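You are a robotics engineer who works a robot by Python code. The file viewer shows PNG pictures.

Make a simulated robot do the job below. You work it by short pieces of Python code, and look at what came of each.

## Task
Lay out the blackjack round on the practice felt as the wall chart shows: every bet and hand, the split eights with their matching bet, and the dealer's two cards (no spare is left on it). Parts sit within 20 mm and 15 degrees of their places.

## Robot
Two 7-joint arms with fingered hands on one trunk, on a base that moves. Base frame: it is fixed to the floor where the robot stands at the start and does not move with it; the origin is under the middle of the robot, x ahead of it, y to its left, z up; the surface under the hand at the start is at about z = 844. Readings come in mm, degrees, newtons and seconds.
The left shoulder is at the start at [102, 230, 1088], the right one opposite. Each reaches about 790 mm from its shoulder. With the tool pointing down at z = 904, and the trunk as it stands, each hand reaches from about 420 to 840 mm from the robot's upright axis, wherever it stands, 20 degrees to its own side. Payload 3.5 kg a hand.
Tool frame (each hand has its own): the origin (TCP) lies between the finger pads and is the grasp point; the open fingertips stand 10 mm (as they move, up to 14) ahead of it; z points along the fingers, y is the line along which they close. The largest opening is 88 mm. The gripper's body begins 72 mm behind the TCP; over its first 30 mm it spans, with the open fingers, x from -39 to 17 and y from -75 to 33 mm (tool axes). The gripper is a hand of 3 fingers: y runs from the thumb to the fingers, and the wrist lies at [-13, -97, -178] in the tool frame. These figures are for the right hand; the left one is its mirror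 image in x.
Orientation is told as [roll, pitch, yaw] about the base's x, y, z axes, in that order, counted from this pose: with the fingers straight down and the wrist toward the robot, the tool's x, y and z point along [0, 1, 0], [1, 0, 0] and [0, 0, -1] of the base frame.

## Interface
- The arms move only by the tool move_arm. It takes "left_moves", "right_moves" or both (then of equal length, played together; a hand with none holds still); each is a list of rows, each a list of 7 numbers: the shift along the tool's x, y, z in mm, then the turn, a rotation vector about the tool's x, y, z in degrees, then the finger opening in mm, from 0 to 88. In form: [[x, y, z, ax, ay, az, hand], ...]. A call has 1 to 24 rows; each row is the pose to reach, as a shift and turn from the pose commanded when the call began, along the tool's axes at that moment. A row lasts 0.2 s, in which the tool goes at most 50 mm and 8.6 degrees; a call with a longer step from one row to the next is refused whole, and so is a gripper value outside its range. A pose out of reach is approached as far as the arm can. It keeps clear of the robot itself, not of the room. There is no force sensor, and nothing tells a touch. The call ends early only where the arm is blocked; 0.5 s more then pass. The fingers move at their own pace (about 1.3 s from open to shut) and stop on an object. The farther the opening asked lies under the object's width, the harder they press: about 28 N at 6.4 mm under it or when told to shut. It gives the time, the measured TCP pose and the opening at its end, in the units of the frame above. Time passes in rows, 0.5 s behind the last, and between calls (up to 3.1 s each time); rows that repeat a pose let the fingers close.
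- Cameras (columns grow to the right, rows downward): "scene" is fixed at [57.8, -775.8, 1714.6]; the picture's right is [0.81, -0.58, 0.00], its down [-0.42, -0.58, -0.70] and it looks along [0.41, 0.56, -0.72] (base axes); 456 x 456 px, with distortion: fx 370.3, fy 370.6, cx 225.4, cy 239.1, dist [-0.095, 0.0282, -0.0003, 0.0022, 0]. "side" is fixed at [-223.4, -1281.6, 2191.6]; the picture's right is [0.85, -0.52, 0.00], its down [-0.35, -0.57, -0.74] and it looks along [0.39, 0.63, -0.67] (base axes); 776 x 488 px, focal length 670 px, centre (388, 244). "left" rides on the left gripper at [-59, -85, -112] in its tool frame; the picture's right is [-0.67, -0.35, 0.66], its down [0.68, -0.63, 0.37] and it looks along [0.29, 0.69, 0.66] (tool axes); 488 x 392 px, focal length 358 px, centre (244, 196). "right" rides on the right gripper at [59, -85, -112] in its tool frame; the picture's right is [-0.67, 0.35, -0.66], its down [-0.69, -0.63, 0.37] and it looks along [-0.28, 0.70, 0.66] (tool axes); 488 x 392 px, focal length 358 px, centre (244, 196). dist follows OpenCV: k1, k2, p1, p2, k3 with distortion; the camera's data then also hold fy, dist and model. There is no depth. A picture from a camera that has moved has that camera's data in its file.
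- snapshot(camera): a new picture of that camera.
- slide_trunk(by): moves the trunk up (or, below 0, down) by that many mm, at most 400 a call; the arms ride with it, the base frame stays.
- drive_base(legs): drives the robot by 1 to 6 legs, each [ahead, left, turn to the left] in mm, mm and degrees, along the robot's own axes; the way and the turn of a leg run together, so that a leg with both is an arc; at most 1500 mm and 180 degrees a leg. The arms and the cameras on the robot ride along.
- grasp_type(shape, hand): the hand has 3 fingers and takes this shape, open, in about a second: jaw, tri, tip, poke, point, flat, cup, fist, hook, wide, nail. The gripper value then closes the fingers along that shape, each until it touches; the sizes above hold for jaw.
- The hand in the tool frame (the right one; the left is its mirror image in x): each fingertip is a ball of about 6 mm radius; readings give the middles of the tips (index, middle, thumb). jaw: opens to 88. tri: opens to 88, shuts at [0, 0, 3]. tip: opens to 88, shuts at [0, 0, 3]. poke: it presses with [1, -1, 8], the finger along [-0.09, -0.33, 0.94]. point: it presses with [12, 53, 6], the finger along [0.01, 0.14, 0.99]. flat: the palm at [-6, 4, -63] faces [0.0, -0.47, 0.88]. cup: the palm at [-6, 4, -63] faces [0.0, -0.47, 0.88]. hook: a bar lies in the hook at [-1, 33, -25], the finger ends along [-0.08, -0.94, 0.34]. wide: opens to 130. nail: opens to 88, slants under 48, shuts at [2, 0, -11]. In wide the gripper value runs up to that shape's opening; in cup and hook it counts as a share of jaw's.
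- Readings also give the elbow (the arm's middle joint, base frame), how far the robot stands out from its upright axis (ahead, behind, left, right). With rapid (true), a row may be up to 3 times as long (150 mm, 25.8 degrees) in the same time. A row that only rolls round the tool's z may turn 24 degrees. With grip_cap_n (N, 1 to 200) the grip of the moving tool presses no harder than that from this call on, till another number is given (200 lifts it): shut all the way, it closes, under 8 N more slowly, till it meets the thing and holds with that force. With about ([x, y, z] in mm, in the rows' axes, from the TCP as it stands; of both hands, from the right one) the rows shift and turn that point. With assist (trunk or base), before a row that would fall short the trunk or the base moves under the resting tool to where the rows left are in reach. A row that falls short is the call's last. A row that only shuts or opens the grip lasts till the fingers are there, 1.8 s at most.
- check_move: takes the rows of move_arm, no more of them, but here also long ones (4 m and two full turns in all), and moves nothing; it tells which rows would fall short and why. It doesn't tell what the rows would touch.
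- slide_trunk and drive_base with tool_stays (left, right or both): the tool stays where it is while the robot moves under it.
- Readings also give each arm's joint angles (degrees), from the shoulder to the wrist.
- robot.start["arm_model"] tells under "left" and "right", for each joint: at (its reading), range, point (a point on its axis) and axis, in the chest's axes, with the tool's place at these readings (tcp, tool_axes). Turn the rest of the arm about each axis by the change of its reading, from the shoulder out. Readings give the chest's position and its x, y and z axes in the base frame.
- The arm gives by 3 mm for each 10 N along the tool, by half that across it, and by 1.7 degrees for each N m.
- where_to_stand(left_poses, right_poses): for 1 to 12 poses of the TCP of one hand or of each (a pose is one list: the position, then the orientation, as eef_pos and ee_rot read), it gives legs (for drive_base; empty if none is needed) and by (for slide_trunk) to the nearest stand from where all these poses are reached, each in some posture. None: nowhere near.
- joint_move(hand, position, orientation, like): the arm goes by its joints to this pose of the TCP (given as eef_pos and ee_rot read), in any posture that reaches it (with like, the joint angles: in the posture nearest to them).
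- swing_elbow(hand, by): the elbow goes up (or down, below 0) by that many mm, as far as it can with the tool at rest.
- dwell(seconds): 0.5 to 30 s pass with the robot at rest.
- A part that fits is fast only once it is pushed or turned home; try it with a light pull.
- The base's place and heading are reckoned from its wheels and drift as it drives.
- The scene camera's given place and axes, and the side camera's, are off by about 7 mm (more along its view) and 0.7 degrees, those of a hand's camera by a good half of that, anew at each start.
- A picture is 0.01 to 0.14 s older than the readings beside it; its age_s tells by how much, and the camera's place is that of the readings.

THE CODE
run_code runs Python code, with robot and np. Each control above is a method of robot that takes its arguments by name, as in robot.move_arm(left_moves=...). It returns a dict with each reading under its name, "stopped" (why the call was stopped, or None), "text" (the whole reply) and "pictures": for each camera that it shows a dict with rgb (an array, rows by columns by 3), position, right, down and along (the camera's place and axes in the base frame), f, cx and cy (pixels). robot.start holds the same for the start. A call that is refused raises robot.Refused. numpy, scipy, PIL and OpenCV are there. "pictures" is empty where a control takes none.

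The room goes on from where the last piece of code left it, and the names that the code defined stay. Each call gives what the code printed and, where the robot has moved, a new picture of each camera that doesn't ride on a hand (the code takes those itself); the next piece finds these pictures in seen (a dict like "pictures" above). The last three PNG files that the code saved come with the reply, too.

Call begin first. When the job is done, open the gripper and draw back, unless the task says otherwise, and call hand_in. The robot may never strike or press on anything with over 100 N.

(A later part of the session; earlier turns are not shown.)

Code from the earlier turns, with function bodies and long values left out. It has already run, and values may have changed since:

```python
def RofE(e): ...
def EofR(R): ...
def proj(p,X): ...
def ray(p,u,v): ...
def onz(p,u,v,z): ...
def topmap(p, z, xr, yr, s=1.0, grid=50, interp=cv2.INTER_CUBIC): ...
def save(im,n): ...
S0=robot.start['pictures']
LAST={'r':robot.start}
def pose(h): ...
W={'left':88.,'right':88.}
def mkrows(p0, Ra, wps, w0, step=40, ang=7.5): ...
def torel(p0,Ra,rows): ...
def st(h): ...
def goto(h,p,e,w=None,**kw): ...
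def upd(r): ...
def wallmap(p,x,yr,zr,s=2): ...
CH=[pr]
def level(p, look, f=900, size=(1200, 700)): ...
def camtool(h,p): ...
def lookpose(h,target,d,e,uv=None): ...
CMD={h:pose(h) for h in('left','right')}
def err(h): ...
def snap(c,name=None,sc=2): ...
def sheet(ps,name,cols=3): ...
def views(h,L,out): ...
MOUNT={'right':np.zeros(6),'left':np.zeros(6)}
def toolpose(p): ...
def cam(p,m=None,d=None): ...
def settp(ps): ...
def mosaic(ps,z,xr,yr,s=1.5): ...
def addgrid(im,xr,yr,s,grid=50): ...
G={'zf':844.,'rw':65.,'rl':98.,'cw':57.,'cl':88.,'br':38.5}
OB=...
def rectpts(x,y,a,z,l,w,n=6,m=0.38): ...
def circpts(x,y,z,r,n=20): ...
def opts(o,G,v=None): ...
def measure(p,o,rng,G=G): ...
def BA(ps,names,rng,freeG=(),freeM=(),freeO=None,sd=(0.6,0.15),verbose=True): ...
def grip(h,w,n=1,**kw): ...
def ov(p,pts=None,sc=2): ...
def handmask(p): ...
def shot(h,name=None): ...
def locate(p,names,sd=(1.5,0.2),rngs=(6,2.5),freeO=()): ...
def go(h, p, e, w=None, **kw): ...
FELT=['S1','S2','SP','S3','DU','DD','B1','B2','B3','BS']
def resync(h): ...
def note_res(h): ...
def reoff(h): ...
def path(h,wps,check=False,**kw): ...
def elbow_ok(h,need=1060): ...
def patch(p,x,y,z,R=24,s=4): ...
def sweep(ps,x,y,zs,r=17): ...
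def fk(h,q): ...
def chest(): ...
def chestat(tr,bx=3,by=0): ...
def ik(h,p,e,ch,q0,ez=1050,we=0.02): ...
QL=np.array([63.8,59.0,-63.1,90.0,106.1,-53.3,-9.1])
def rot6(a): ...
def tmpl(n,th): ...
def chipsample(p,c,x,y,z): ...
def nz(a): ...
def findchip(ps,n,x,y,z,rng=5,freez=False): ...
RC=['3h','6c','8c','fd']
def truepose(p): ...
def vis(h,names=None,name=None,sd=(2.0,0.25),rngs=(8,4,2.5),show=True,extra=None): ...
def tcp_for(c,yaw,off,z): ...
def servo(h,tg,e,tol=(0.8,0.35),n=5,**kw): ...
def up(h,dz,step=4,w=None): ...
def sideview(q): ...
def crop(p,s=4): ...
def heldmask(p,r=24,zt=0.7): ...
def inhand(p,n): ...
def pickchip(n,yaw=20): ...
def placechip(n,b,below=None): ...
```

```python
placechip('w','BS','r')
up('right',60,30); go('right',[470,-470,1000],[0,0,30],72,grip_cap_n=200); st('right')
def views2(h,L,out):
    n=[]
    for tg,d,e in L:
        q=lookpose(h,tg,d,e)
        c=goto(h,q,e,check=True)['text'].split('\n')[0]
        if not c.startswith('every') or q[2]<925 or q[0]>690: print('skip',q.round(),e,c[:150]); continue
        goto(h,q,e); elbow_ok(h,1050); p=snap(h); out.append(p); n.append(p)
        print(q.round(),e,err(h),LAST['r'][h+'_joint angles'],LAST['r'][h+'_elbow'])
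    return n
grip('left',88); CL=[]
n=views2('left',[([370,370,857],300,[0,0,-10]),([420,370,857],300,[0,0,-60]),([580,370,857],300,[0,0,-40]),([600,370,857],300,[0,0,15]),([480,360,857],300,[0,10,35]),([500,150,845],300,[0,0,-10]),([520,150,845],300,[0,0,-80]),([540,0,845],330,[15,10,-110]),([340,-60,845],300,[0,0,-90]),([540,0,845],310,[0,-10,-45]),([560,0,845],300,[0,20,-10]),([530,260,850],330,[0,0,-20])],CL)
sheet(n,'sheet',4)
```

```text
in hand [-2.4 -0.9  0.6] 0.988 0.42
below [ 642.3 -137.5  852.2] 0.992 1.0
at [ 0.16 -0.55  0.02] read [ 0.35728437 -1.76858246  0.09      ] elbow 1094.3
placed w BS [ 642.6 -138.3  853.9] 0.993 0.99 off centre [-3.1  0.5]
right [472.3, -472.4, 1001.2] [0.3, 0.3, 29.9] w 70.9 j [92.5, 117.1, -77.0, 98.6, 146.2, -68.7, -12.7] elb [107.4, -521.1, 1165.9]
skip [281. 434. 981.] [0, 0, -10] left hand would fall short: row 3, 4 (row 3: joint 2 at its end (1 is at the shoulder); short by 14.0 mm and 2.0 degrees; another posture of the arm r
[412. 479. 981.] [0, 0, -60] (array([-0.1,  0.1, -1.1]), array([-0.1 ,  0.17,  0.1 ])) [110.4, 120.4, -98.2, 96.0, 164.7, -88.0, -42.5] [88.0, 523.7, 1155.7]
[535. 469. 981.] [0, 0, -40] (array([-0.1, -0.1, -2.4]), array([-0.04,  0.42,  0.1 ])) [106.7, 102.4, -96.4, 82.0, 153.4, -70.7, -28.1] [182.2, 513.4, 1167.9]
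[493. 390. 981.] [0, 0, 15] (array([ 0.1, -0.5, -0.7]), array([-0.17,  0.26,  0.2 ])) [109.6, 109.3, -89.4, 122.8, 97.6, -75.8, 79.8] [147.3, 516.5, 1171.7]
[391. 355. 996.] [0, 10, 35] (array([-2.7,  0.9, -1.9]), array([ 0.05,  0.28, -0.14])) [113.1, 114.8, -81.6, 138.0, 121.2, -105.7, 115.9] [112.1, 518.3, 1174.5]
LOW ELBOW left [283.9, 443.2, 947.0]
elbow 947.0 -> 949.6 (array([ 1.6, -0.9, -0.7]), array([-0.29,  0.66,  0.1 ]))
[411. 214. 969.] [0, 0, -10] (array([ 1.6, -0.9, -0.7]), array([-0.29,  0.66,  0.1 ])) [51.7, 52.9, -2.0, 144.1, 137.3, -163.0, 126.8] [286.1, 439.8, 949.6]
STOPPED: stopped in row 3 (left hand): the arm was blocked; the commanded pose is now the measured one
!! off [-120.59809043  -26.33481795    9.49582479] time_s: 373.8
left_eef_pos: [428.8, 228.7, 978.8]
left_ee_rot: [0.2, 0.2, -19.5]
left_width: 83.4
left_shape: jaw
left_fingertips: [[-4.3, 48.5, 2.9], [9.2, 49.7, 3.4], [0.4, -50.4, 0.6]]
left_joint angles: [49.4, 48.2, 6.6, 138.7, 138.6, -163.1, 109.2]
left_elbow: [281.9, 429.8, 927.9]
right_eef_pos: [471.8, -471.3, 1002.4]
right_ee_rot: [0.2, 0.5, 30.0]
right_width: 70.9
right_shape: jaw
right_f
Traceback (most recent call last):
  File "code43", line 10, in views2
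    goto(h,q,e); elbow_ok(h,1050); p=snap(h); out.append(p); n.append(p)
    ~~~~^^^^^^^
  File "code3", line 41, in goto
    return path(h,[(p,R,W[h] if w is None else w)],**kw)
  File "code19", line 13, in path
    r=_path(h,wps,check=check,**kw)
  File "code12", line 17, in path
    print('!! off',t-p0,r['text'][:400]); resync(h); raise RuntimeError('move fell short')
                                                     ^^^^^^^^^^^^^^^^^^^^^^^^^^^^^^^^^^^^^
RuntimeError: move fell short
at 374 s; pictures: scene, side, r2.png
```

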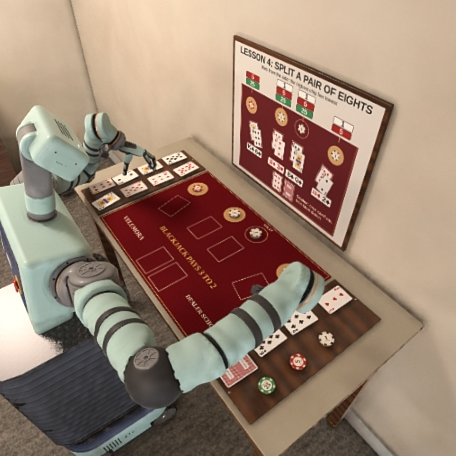

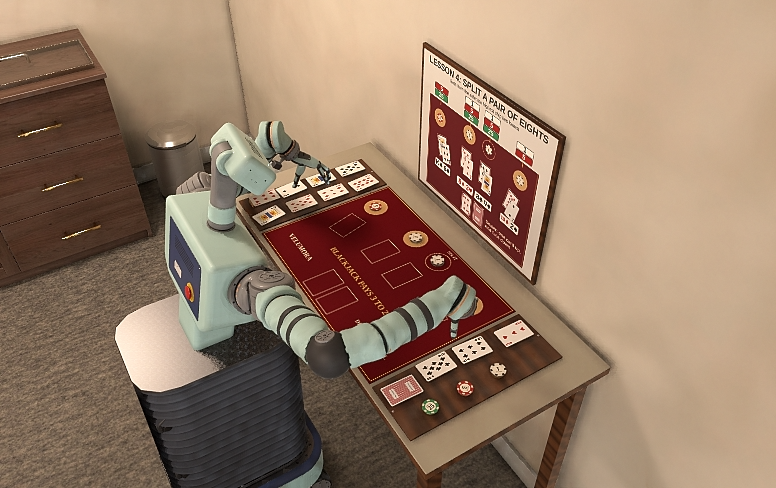

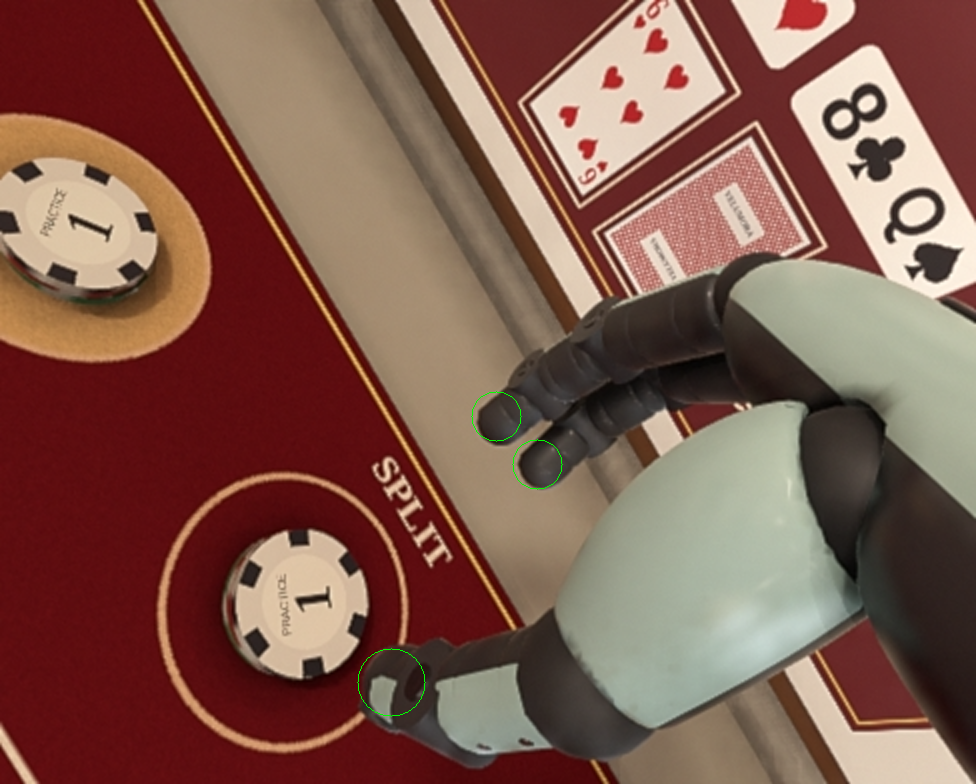

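```python
r=upd(robot.slide_trunk(by=100)); resync('left'); resync('right'); st('left'); st('right')
pb=robot.snapshot(camera='side')['pictures']['side']; pc=robot.snapshot(camera='scene')['pictures']['scene']
sheet([topmap(S0['side'],857,(200,730),(220,520),2),topmap(pb,857,(200,730),(220,520),2),topmap(pc,857,(200,730),(220,520),2)],'sheet',3)
```

```text
left [429.0, 229.7, 1077.3] [0.0, 0.1, -19.4] w 83.4 j [56.7, 83.0, -29.8, 131.8, 103.2, -89.7, 71.3] elb [192.0, 512.1, 1191.6]
right [474.4, -471.1, 1100.8] [0.3, 0.5, 30.1] w 70.9 j [59.6, 105.1, -49.9, 90.0, 142.7, -70.4, -10.5] elb [108.6, -526.0, 1262.2]
at 376 s; pictures: scene, side, sheet.png
```

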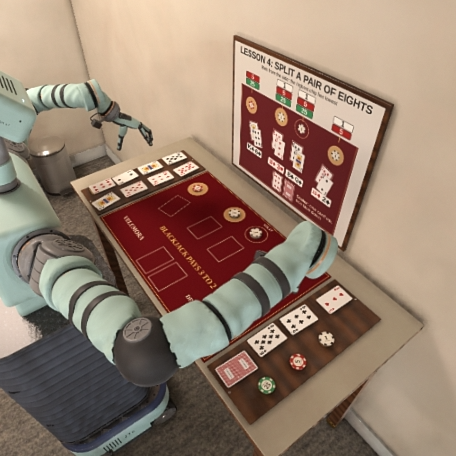

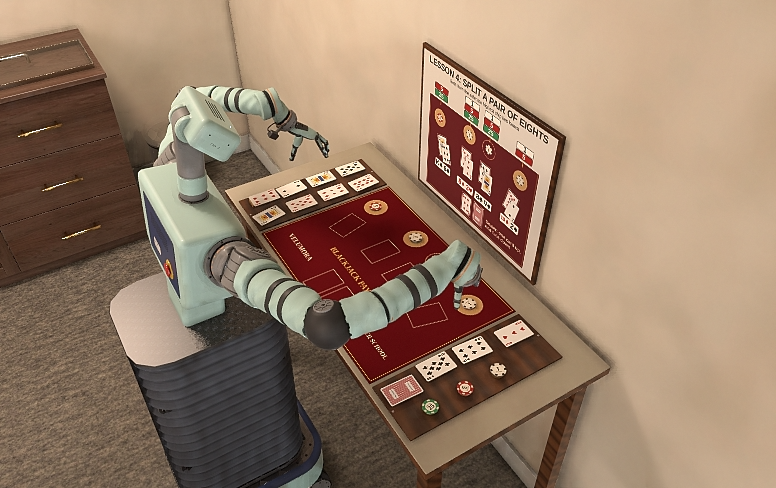

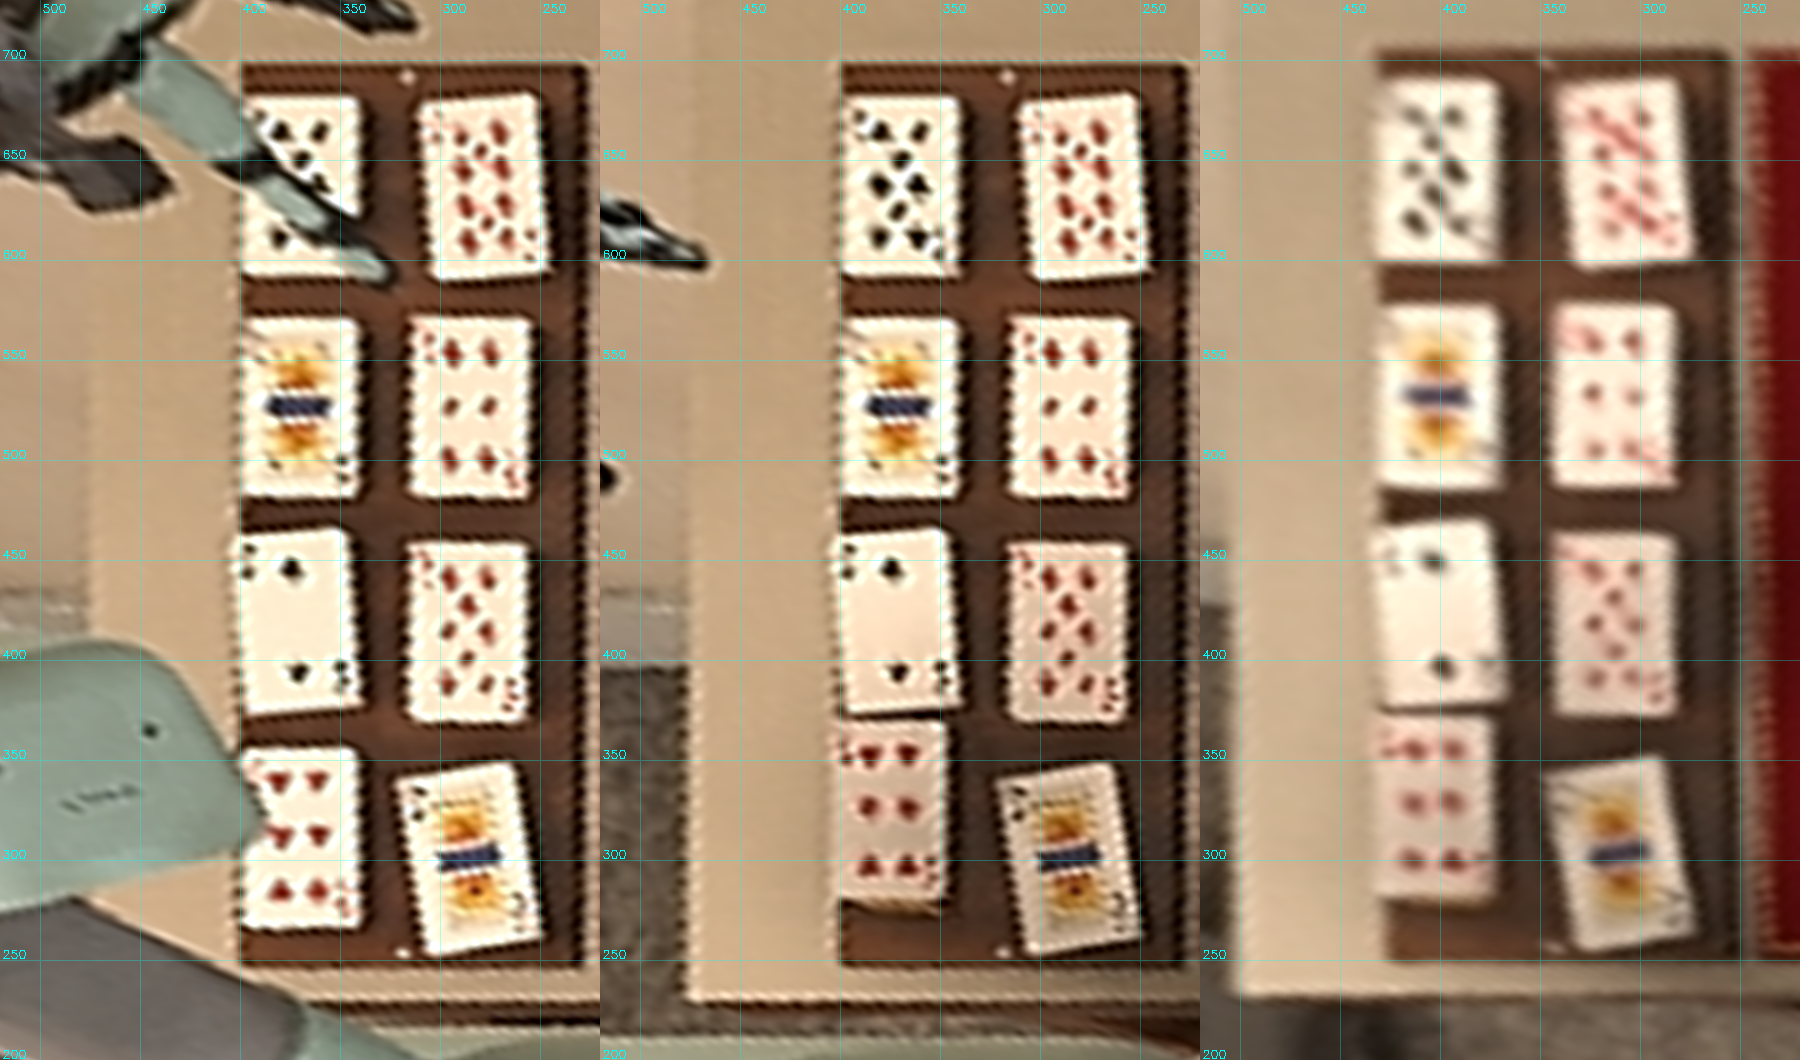

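```python
def path(h,wps,step=40,ang=7.5,check=False,chunk=4,**kw):
    p0,Ra=CMD[h]; rows=mkrows(p0,Ra,wps,W[h],step,ang)
    if check:
        rr=torel(p0,Ra,rows)
        if len(rr)>24: rr=[rr[int(i)] for i in np.linspace(0,len(rr)-1,24)]
        return robot.check_move(**{h+'_moves':rr})
    while rows:
        n=chunk if (step>16 and len(rows)>chunk) else 24
        ch,rows=rows[:n],rows[n:]
        r=upd(robot.move_arm(**{h+'_moves':torel(p0,Ra,ch)},**kw)); W[h]=ch[-1][2]
        p0,Ra=ch[-1][0],ch[-1][1]; CMD[h]=(p0,Ra); t,R=pose(h)
        if r.get('stopped') or np.linalg.norm(t-p0)>8:
            print('!! off',t-p0,r['text'][-300:]); resync(h); raise RuntimeError('move fell short')
        if r[h+'_elbow'][2]<1045:
            z=r[h+'_elbow'][2]; upd(robot.swing_elbow(hand=h,by=float(1110-z))); print('elbow',z,'->',LAST['r'][h+'_elbow'][2])
            if LAST['r'][h+'_elbow'][2]<1020: raise RuntimeError('low elbow')
    note_res(h); return r
settp(CL); CL2=[]
n=views2('left',[([520,150,845],330,[0,0,-50]),([520,150,845],300,[0,0,-85]),([540,0,845],330,[15,10,-105]),([340,-60,845],300,[0,0,-90]),([540,0,845],310,[0,-10,-45]),([560,0,845],300,[0,20,-25]),([560,260,850],330,[0,0,-20]),([380,360,857],300,[0,0,-80]),([380,370,857],300,[0,10,-35])],CL2)
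sheet(CL+CL2,'sheet',4)
```

```text
offset [-0.23010427 -0.09719917 -1.36159343] [-0.11113692  0.35922811  0.07361321]
[480. 269. 993.] [0, 0, -50] (array([-0.3,  1.1,  2.5]), array([-0.15, -0.13, -0.1 ])) [40.7, 73.0, -24.1, 110.0, 111.2, -77.6, 9.8] [189.7, 507.6, 1120.0]
[558. 252. 969.] [0, 0, -85] (array([ 1.4, -0.8,  3.6]), array([0.28, 0.23, 0.2 ])) [60.2, 52.3, -32.5, 70.7, 131.6, -103.9, -29.3] [291.2, 423.7, 1100.5]
[ 569.   83. 1018.] [15, 10, -105] (array([ 0.8, -0. ,  0.5]), array([0.03, 0.1 , 0.12])) [73.9, 36.8, -40.0, 77.8, 117.7, -102.8, -30.2] [344.6, 334.5, 1122.9]
[387.  38. 969.] [0, 0, -90] (array([0.7, 0.8, 1. ]), array([ 0.3, -0.2,  0.1])) [57.6, 44.4, -44.2, 117.9, 108.1, -87.6, 9.8] [293.3, 395.2, 1064.3]
elbow 1036.2 -> 1104.1
[484. 122. 957.] [0, -10, -45] (array([ 1. , -0.9,  1.4]), array([ 0.28, -0.14, -0.25])) [54.1, 62.4, -49.7, 119.0, 74.2, -58.6, 39.3] [247.2, 459.7, 1104.1]
[535.  64. 995.] [0, 20, -25] (array([ 0.7, -0.7,  0.9]), array([ 0.25,  0.1 , -0.27])) [86.3, 40.4, -65.7, 85.7, 106.5, -97.2, 67.1] [350.7, 328.9, 1180.0]
[466. 343. 998.] [0, 0, -20] (array([ 0. , -1.2,  0.8]), array([ 0.25, -0.2 ,  0.  ])) [48.6, 97.5, -46.7, 118.1, 96.0, -52.2, 35.9] [134.1, 529.5, 1224.2]
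[409. 465. 981.] [0, 0, -80] (array([0.4, 0.9, 0.3]), array([-0.2 , -0.03, -0.1 ])) [36.4, 96.2, -40.1, 83.6, 163.5, -90.5, -62.1] [122.5, 531.2, 1211.9]
[345. 452. 996.] [0, 10, -35] (array([ 1.3, -0.3,  1.2]), array([ 0.28,  0.05, -0.14])) [25.0, 126.8, -46.0, 116.3, 150.6, -40.5, -37.0] [53.9, 492.9, 1341.2]
at 399 s; pictures: scene, side, sheet.png
```

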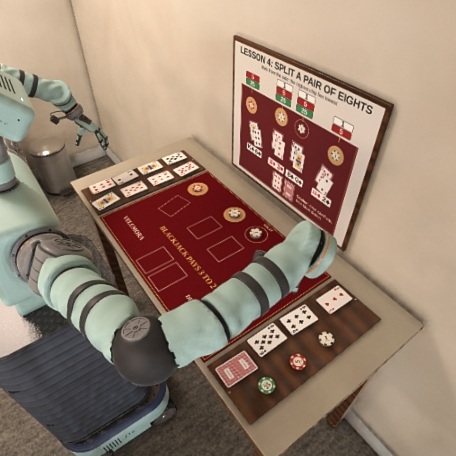

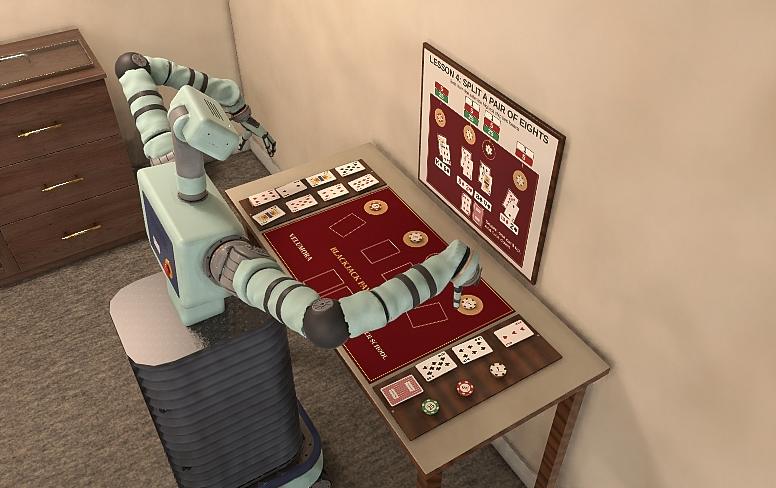

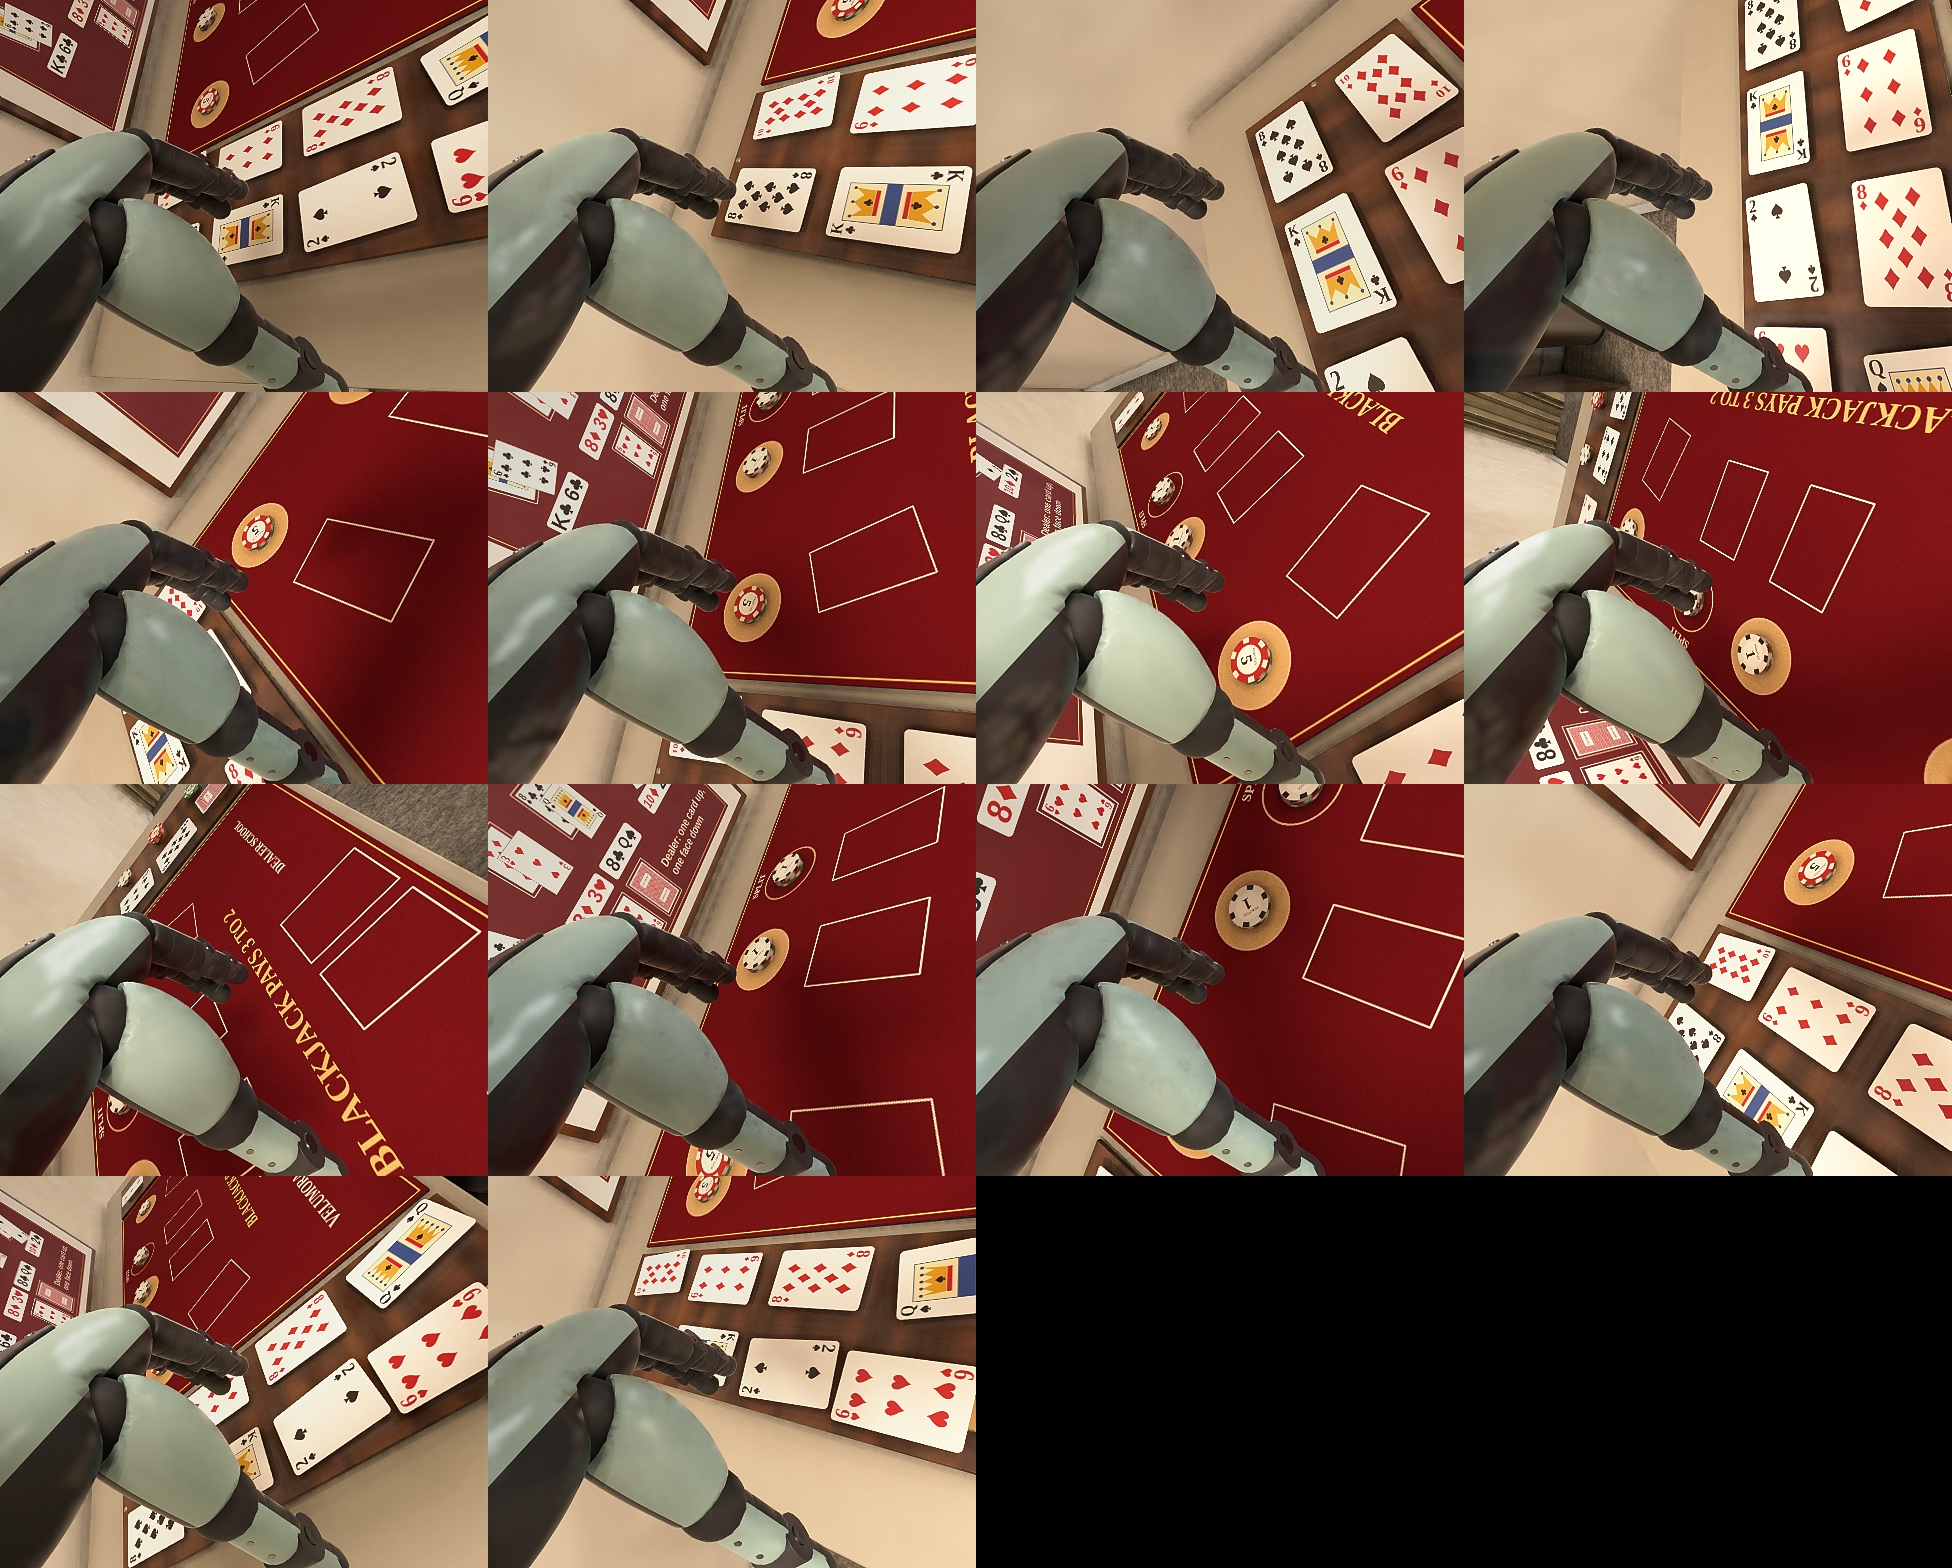

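```python
settp(CL2)
for p in CL: p['skip']=('6h',)
RECTS=['S1','S2','SP','S3','DU','DD']
AL=CL+CL2
for rng in(10,6,3): BA(AL[4:12],RECTS+['B1','B2'],rng,freeM=['left'],freeO=[])
print(MOUNT['left'].round(2))
save(mosaic(CL2[-3:]+CL[1:3],856.7,(230,730),(230,470),2),'mos2')
# chart measurement
w1=wallmap(cam(dict(CH[2],hand='right',read=(np.zeros(3),np.eye(3)))) if False else CH[2],795,(-330,-10),(930,1130),5)
save(w1,'wall2'); save(wallmap(CH[1],795,(-70,150),(930,1130),5),'wall1')
```

```text
offset [ 0.65675097 -0.13190644  1.35719997] [ 0.14602995 -0.02501563 -0.04826018]
n 479 med px 0.12464449946224244 D rms [0.76 0.5  0.44 0.15 0.09 0.15]
n 512 med px 0.09473959344551772 D rms [0.73 0.57 0.48 0.15 0.11 0.15]
n 519 med px 0.09539749079428242 D rms [0.74 0.57 0.48 0.15 0.11 0.15]
[-0.02  3.34 -3.68 -0.32 -0.23 -0.05]
at 399 s; pictures: mos2.png, wall2.png, wall1.png
```

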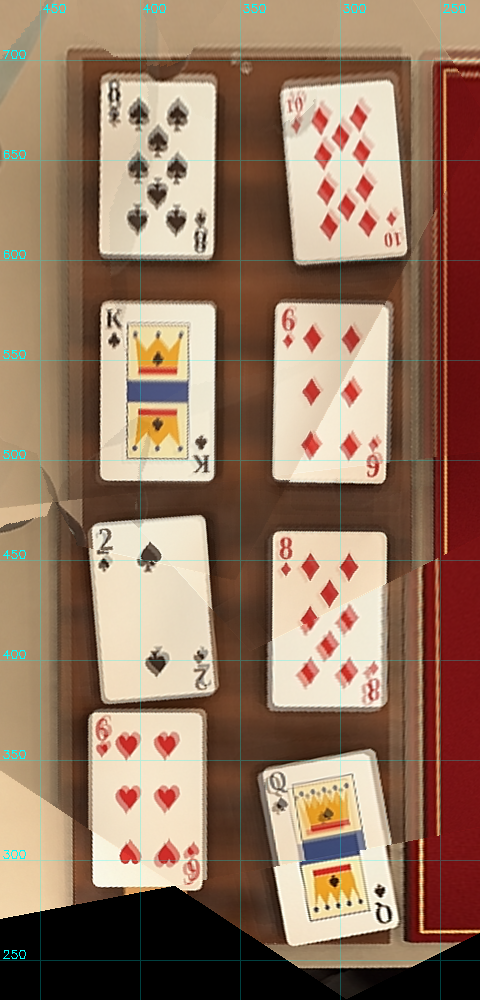

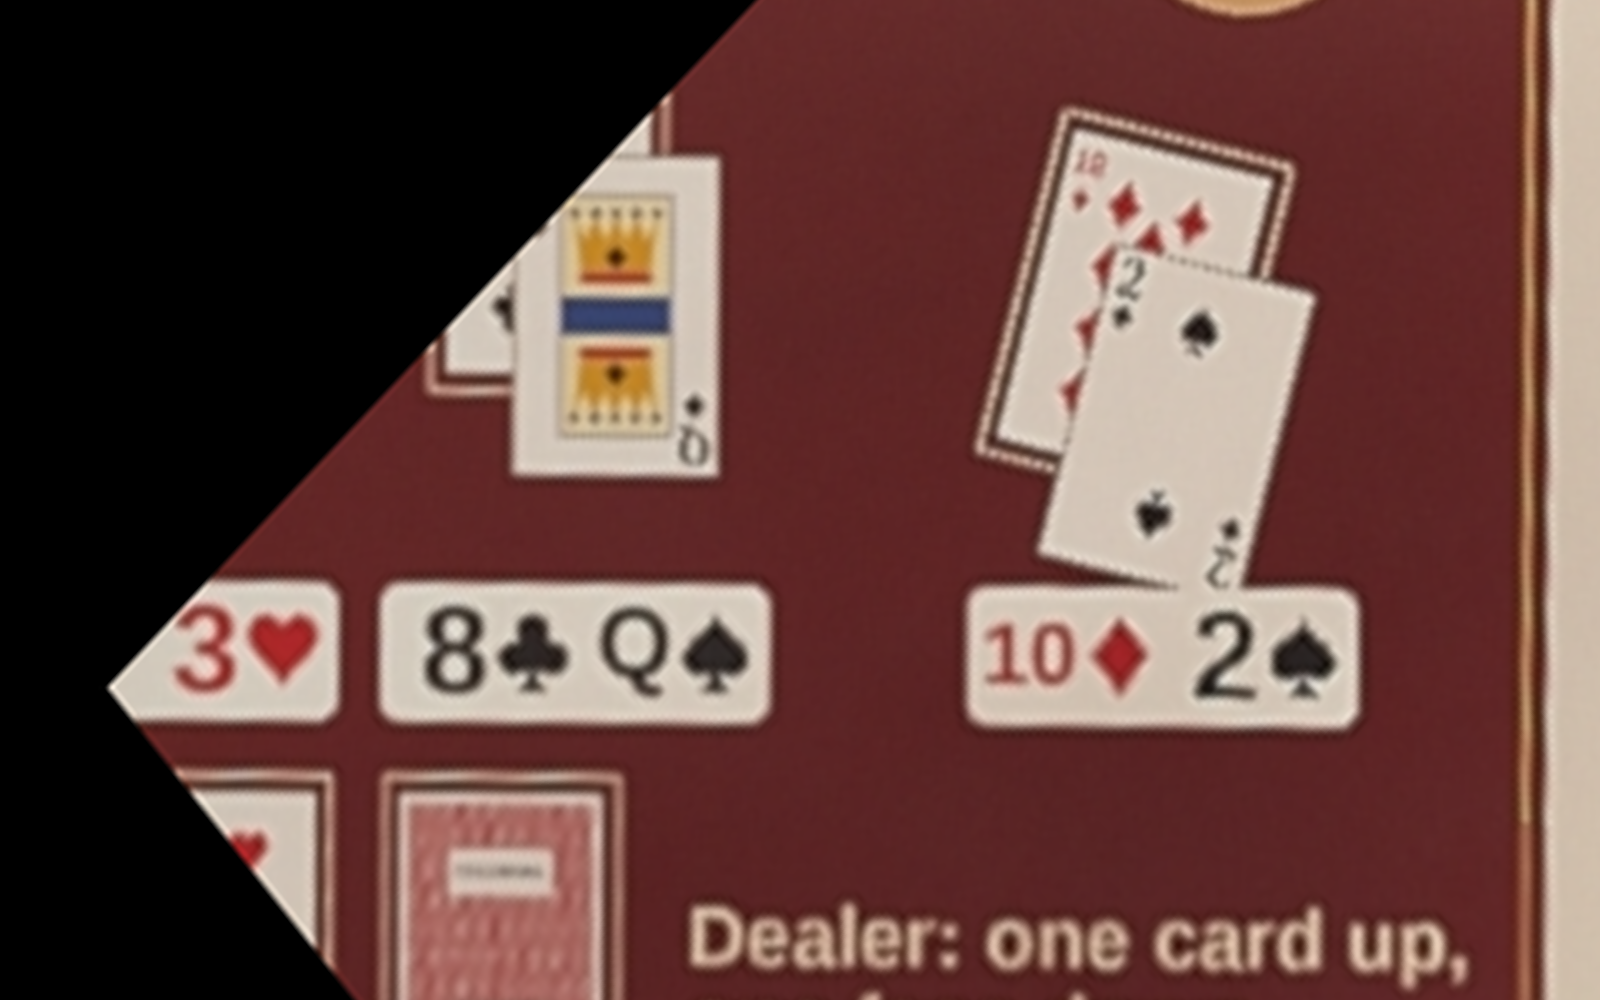

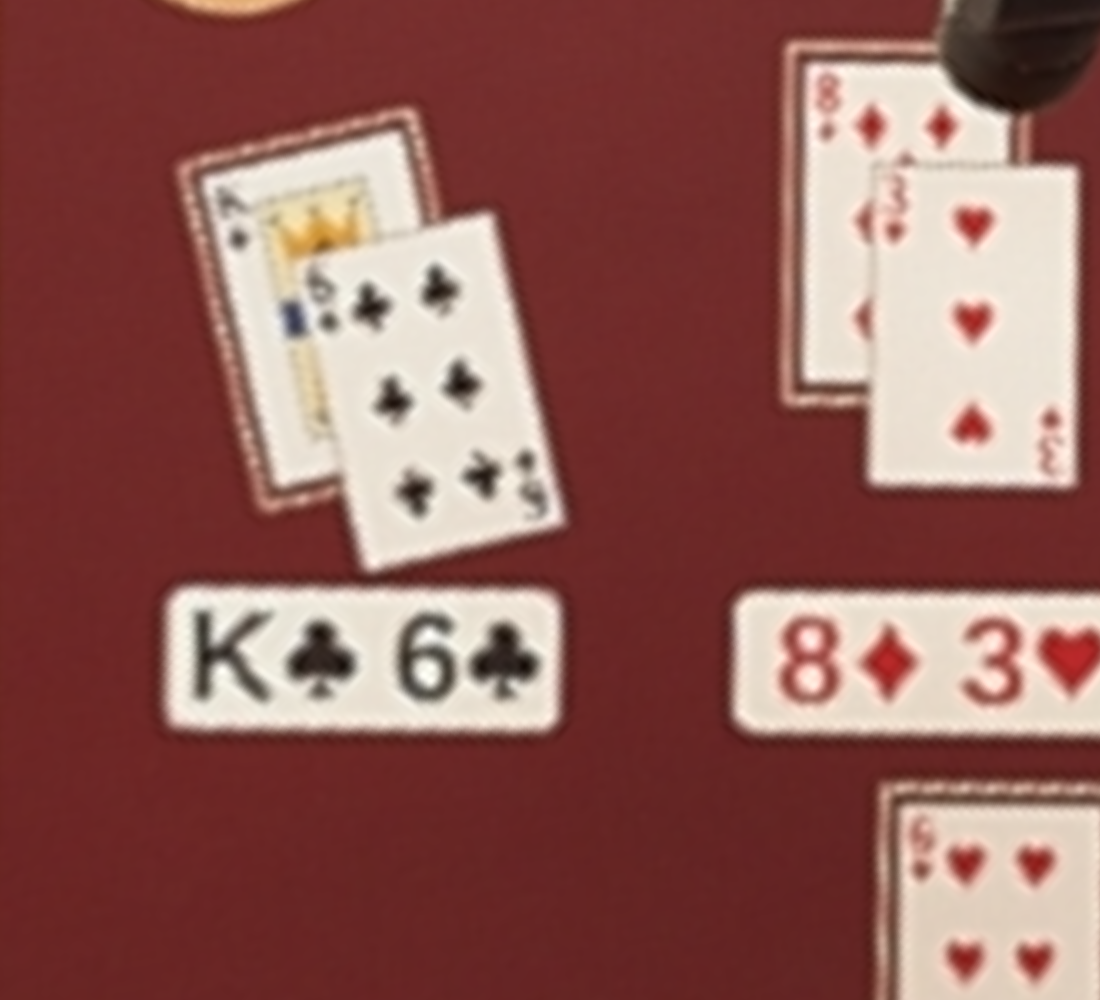

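```python
for n,v in {'8s':(647,391,0),'10d':(644,298,4.5),'Kc':(535,391,0),'6d':(534,304,-1),'2s':(425,394,4),'8d':(419,306,-1),'6h':(330,396,0),'Qs':(306,305,10)}.items(): OB[n]=dict(t='card',v=np.array([*v,856.7]))
LC=['8s','10d','Kc','6d','2s','8d','6h','Qs']
for rng in(6,4,2.5): so=BA(AL,RECTS+['B1','B2']+LC,rng,freeM=['left'],freeO=LC)
print(MOUNT['left'].round(2))
for n in LC: print(n,np.round(OB[n]['v'],1))
def second(s):
    x,y,a=OB[s]['v']; c,sn=np.cos(np.radians(a)),np.sin(np.radians(a)); return np.array([x-28.7*c+18.6*sn,y-28.7*sn-18.6*c,a])
DEST={'Kc':OB['S1']['v'],'6c':second('S1'),'8d':OB['S2']['v'],'3h':second('S2'),'8c':OB['SP']['v'],'Qs':second('SP'),'10d':OB['S3']['v'],'2s':second('S3'),'6h':OB['DU']['v'],'fd':OB['DD']['v']}
for k,v in DEST.items(): print(k,np.round(v,1))
for tr in(100,40,0):
  print('trunk',tr)
  for n in['Kc','8d','10d','2s','Qs','6h']:
    for lab,T in(('pick',OB[n]['v']),('put',DEST[n])):
      s=''
      for by in(-200,-100,0,100,200):
        e_,q,el=ik('left',[T[0],T[1],858],[0,0,T[2]-90],chestat(tr,3,by),QL); s+=f' | {by}: '+(f'q4={q[3]:.0f} q5={q[4]:.0f} ez={el[2]:.0f}' if e_<1 else f'X{e_:.0f}')
      print(n,lab,s)
```

```text
n 1284 med px 0.08172908440976354 D rms [0.96 0.71 0.61 0.15 0.12 0.14]
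n 1310 med px 0.07819591945876547 D rms [0.99 0.73 0.62 0.15 0.12 0.15]
n 1316 med px 0.07829348334531828 D rms [0.99 0.73 0.62 0.15 0.13 0.15]
[ 0.72  2.46 -3.68 -0.35 -0.25  0.04]
8s [ 6.459e+02  3.927e+02 -7.000e-01  8.557e+02]
10d [644.8 298.7   4.9 855.7]
Kc [ 5.337e+02  3.926e+02 -3.000e-01  8.557e+02]
6d [533.7 305.4  -1.  855.8]
2s [425.2 393.7   4.5 856. ]
8d [ 4.196e+02  3.058e+02 -4.000e-01  8.559e+02]
6h [ 3.295e+02  3.967e+02 -2.000e-01  8.558e+02]
Qs [304.9 304.2  10.  855.9]
Kc [499.3 145.4  14.2]
6c [476.  120.4  14.2]
8d [ 5.247e+02 -1.110e+01  2.000e-01]
3h [ 4.96e+02 -2.98e+01  2.00e-01]
8c [ 5.250e+02 -1.309e+02  2.000e-01]
Qs [ 4.964e+02 -1.496e+02  2.000e-01]
10d [ 500.7 -294.   -13.8]
2s [ 468.4 -305.2  -13.8]
6h [ 3.204e+02 -3.980e+01  2.000e-01]
fd [ 3.208e+02 -1.196e+02  3.000e-01]
trunk 100
Kc pick  | -200: X63 | -100: X19 | 0: q4=44 q5=156 ez=1114 | 100: q4=64 q5=145 ez=1112 | 200: q4=72 q5=135 ez=1104
Kc put  | -200: q4=77 q5=142 ez=1128 | -100: q4=88 q5=127 ez=1118 | 0: q4=91 q5=112 ez=1097 | 100: q4=89 q5=105 ez=1114 | 200: q4=79 q5=105 ez=1137
8d pick  | -200: q4=58 q5=159 ez=1127 | -100: q4=82 q5=154 ez=1157 | 0: q4=97 q5=140 ez=1146 | 100: q4=104 q5=124 ez=1120 | 200: q4=105 q5=109 ez=1088
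8d put  | -200: q4=75 q5=133 ez=1104 | -100: q4=75 q5=126 ez=1102 | 0: q4=68 q5=125 ez=1112 | 100: q4=50 q5=136 ez=1127 | 200: X14
10d pick  | -200: X80 | -100: X48 | 0: X25 | 100: X13 | 200: X12
10d put  | -200: q4=53 q5=138 ez=1119 | -100: X9 | 0: X55 | 100: X115 | 200: X186
2s pick  | -200: X9 | -100: q4=62 q5=159 ez=1135 | 0: q4=85 q5=152 ez=1157 | 100: q4=99 q5=136 ez=1145 | 200: q4=106 q5=118 ez=1116
2s put  | -200: q4=64 q5=130 ez=1117 | -100: q4=29 q5=143 ez=1114 | 0: X45 | 100: X109 | 200: X183
Qs pick  | -200: q4=87 q5=160 ez=1181 | -100: q4=109 q5=156 ez=1224 | 0: q4=124 q5=129 ez=1207 | 100: q4=133 q5=94 ez=1150 | 200: q4=134 q5=76 ez=1080
Qs put  | -200: q4=83 q5=120 ez=1110 | -100: q4=73 q5=121 ez=1121 | 0: q4=52 q5=132 ez=1131 | 100: X16 | 200: X72
6h pick  | -200: q4=50 q5=160 ez=1115 | -100: q4=83 q5=160 ez=1169 | 0: q4=104 q5=153 ez=1199 | 100: q4=118 q5=134 ez=1184 | 200: q4=125 q5=109 ez=1133
6h put  | -200: q4=128 q5=99 ez=1111 | -100: q4=126 q5=85 ez=1067 | 0: q4=117 q5=75 ez=1099 | 100: q4=101 q5=75 ez=1137 | 200: q4=79 q5=85 ez=1127
trunk 40
Kc pick  | -200: X42 | -100: q4=27 q5=160 ez=1069 | 0: q4=63 q5=151 ez=1063 | 100: q4=79 q5=145 ez=1072 | 200: q4=86 q5=135 ez=1063
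Kc put  | -200: q4=89 q5=137 ez=1061 | -100: q4=100 q5=126 ez=1065 | 0: q4=103 q5=112 ez=1050 | 100: q4=101 q5=102 ez=1047 | 200: q4=91 q5=97 ez=1056
8d pick  | -200: q4=71 q5=160 ez=1082 | -100: q4=93 q5=158 ez=1129 | 0: q4=108 q5=144 ez=1116 | 100: q4=116 q5=127 ez=1081 | 200: q4=117 q5=112 ez=1050
8d put  | -200: q4=89 q5=133 ez=1063 | -100: q4=89 q5=123 ez=1050 | 0: q4=82 q5=119 ez=1062 | 100: q4=68 q5=123 ez=1086 | 200: q4=37 q5=130 ez=1080
10d pick  | -200: X57 | -100: X24 | 0: q4=19 q5=151 ez=1073 | 100: q4=41 q5=140 ez=1062 | 200: q4=43 q5=133 ez=1059
10d put  | -200: q4=70 q5=130 ez=1078 | -100: q4=43 q5=141 ez=1087 | 0: X31 | 100: X89 | 200: X159
2s pick  | -200: q4=37 q5=160 ez=1061 | -100: q4=74 q5=160 ez=1095 | 0: q4=96 q5=155 ez=1128 | 100: q4=109 q5=139 ez=1108 | 200: q4=116 q5=121 ez=1066
2s put  | -200: q4=78 q5=124 ez=1075 | -100: q4=54 q5=129 ez=1079 | 0: X21 | 100: X83 | 200: X157
Qs pick  | -200: X4 | -100: q4=119 q5=160 ez=1212 | 0: q4=134 q5=145 ez=1210 | 100: X5 | 200: X10
Qs put  | -200: q4=95 q5=116 ez=1050 | -100: q4=86 q5=113 ez=1069 | 0: q4=69 q5=117 ez=1085 | 100: q4=34 q5=129 ez=1082 | 200: X47
6h pick  | -200: q4=62 q5=160 ez=1041 | -100: X16 | 0: q4=114 q5=160 ez=1197 | 100: q4=127 q5=142 ez=1163 | 200: q4=135 q5=116 ez=1054
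6h put  | -200: q4=138 q5=107 ez=1050 | -100: q4=137 q5=90 ez=1050 | 0: q4=127 q5=82 ez=1056 | 100: q4=111 q5=79 ez=1106 | 200: q4=89 q5=89 ez=1134
trunk 0
Kc pick  | -200: X32 | -100: q4=43 q5=160 ez=1036 | 0: q4=71 q5=156 ez=1050 | 100: q4=86 q5=147 ez=1050 | 200: q4=93 q5=138 ez=1050
Kc put  | -200: q4=95 q5=142 ez=1050 | -100: q4=106 q5=130 ez=1050 | 0: q4=110 q5=117 ez=1050 | 100: q4=107 q5=107 ez=1050 | 200: q4=98 q5=100 ez=1050
8d pick  | -200: q4=76 q5=160 ez=1023 | -100: q4=97 q5=157 ez=1077 | 0: q4=112 q5=145 ez=1058 | 100: q4=121 q5=131 ez=1050 | 200: q4=123 q5=117 ez=1050
8d put  | -200: q4=96 q5=137 ez=1050 | -100: q4=96 q5=128 ez=1050 | 0: q4=89 q5=121 ez=1050 | 100: q4=75 q5=118 ez=1050 | 200: q4=50 q5=127 ez=1064
10d pick  | -200: X45 | -100: X10 | 0: q4=42 q5=152 ez=1048 | 100: q4=55 q5=146 ez=1050 | 200: q4=56 q5=140 ez=1050
10d put  | -200: q4=78 q5=128 ez=1050 | -100: q4=55 q5=134 ez=1060 | 0: X18 | 100: X75 | 200: X145
2s pick  | -200: q4=47 q5=160 ez=1004 | -100: q4=79 q5=160 ez=1049 | 0: q4=99 q5=152 ez=1057 | 100: q4=114 q5=140 ez=1050 | 200: q4=122 q5=126 ez=1050
2s put  | -200: q4=85 q5=123 ez=1050 | -100: q4=63 q5=127 ez=1057 | 0: X8 | 100: X70 | 200: X142
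Qs pick  | -200: q4=100 q5=159 ez=1107 | -100: q4=123 q5=160 ez=1175 | 0: q4=135 q5=134 ez=1050 | 100: X23 | 200: X31
Qs put  | -200: q4=102 q5=121 ez=1050 | -100: q4=93 q5=115 ez=1050 | 0: q4=77 q5=113 ez=1050 | 100: q4=48 q5=125 ez=1065 | 200: X33
6h pick  | -200: X29 | -100: X2 | 0: q4=118 q5=160 ez=1160 | 100: q4=132 q5=156 ez=1180 | 200: q4=140 q5=123 ez=1046
6h put  | -200: X9 | -100: X3 | 0: q4=132 q5=87 ez=1050 | 100: q4=116 q5=86 ez=1050 | 200: q4=94 q5=89 ez=1062
at 399 s; pictures: none, as the robot has not moved
```

```python
GH={'right':dict(G)}
for rng in(2.5,): so=BA(AL,RECTS+['B1','B2']+LC,rng,freeG=['cw','cl','br'],freeM=['left'],freeO=LC)
GH['left']=dict(G); print({k:round(v,2) for k,v in G.items()},MOUNT['left'].round(2))
for n in LC: print(n,np.round(OB[n]['v'],1))
def use(h): G.update(GH[h])
ONTABLE=FELT+RC+LC
reoff('left')
go('left',[480,250,960],[0,0,-70],58); go('left',[520,110,930],[0,0,-76]); st('left'); vis('left')
go('left',[520,110,880],[0,0,-76],step=15); vis('left'); st('left')
go('left',[520,110,862],[0,0,-76],step=9); p=vis('left',name='l1')
for z in(858,856,855,854,853,852):
    go('left',[520,110,z],[0,0,-76]); p=shot('left'); locate(p,FELT); t,R=truepose(p)
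    print(z,'read',p['read'][0],'vis',t.round(2),EofR(R).round(2),p['tips'][:,2],p['w'])
go('left',[520,110,900],[0,0,-76],step=15)
```

```text
n 1316 med px 0.06636848586344751 D rms [0.95 0.52 0.64 0.15 0.14 0.15]
{'zf': np.float64(845.5), 'rw': np.float64(64.55), 'rl': np.float64(97.29), 'cw': np.float64(57.35), 'cl': np.float64(89.15), 'br': np.float64(38.05)} [ 0.86  2.97 -3.75 -0.3  -0.28  0.05]
8s [ 6.449e+02  3.923e+02 -7.000e-01  8.563e+02]
10d [643.8 298.8   4.9 856.3]
Kc [ 5.332e+02  3.923e+02 -3.000e-01  8.565e+02]
6d [533.3 305.4  -1.  856.6]
2s [425.3 393.4   4.5 856.9]
8d [ 4.197e+02  3.059e+02 -4.000e-01  8.568e+02]
6h [ 3.301e+02  3.964e+02 -2.000e-01  8.568e+02]
Qs [305.5 304.4  10.  857. ]
left [518.7, 108.6, 928.9] [0.0, 0.0, -76.3] w 60.0 j [60.1, 47.9, -47.4, 91.4, 109.9, -76.5, -9.6] elb [293.5, 400.1, 1082.9]
vis [519.59 108.22 929.63] [-2.000e-02 -1.000e-01 -7.616e+01] read [518.7 108.6 928.9] n 60 med 0.04 sd [0.24 0.18 0.54] w 60.0
vis [519.27 111.55 879.82] [-1.100e-01 -5.000e-02 -7.572e+01] read [518.8 112.  879.8] n 50 med 0.07 sd [0.13 0.27 0.55] w 60.0
left [518.8, 112.0, 879.8] [-0.1, 0.1, -75.8] w 60.0 j [55.5, 45.1, -48.1, 88.1, 105.6, -72.5, -14.8] elb [285.1, 398.4, 1056.1]
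vis [520.94 109.03 862.25] [ 6.000e-02  2.600e-01 -7.618e+01] read [520.  110.6 862.5] n 43 med 0.08 sd [0.11 0.32 0.55] w 60.0
elbow 1044.9 -> 1110.0
858 read [520.4 112.  858. ] vis [520.19 111.05 858.5 ] [ 7.000e-02 -2.100e-01 -7.566e+01] [3.5 2.7 2.9] 60.0
856 read [519.8 111.2 856.5] vis [520.03 111.14 856.69] [ 4.00e-02 -2.20e-01 -7.57e+01] [3.5 2.7 2.9] 60.0
855 read [519.9 111.6 855.3] vis [520.12 111.12 855.35] [-2.00e-02 -2.00e-01 -7.57e+01] [3.5 2.7 2.9] 60.0
854 read [519.9 111.7 854.4] vis [519.97 111.15 854.54] [-1.000e-02 -2.000e-01 -7.569e+01] [3.5 2.7 2.9] 60.0
853 read [519.6 111.8 854.2] vis [519.74 111.19 854.23] [-2.000e-02 -2.200e-01 -7.569e+01] [3.5 2.7 2.9] 60.1
852 read [519.8 111.5 854. ] vis [519.85 110.95 854.03] [  0.    -0.27 -75.7 ] [4.3 4.  3.2] 57.6
at 411 s; pictures: scene, side, l1.png
```

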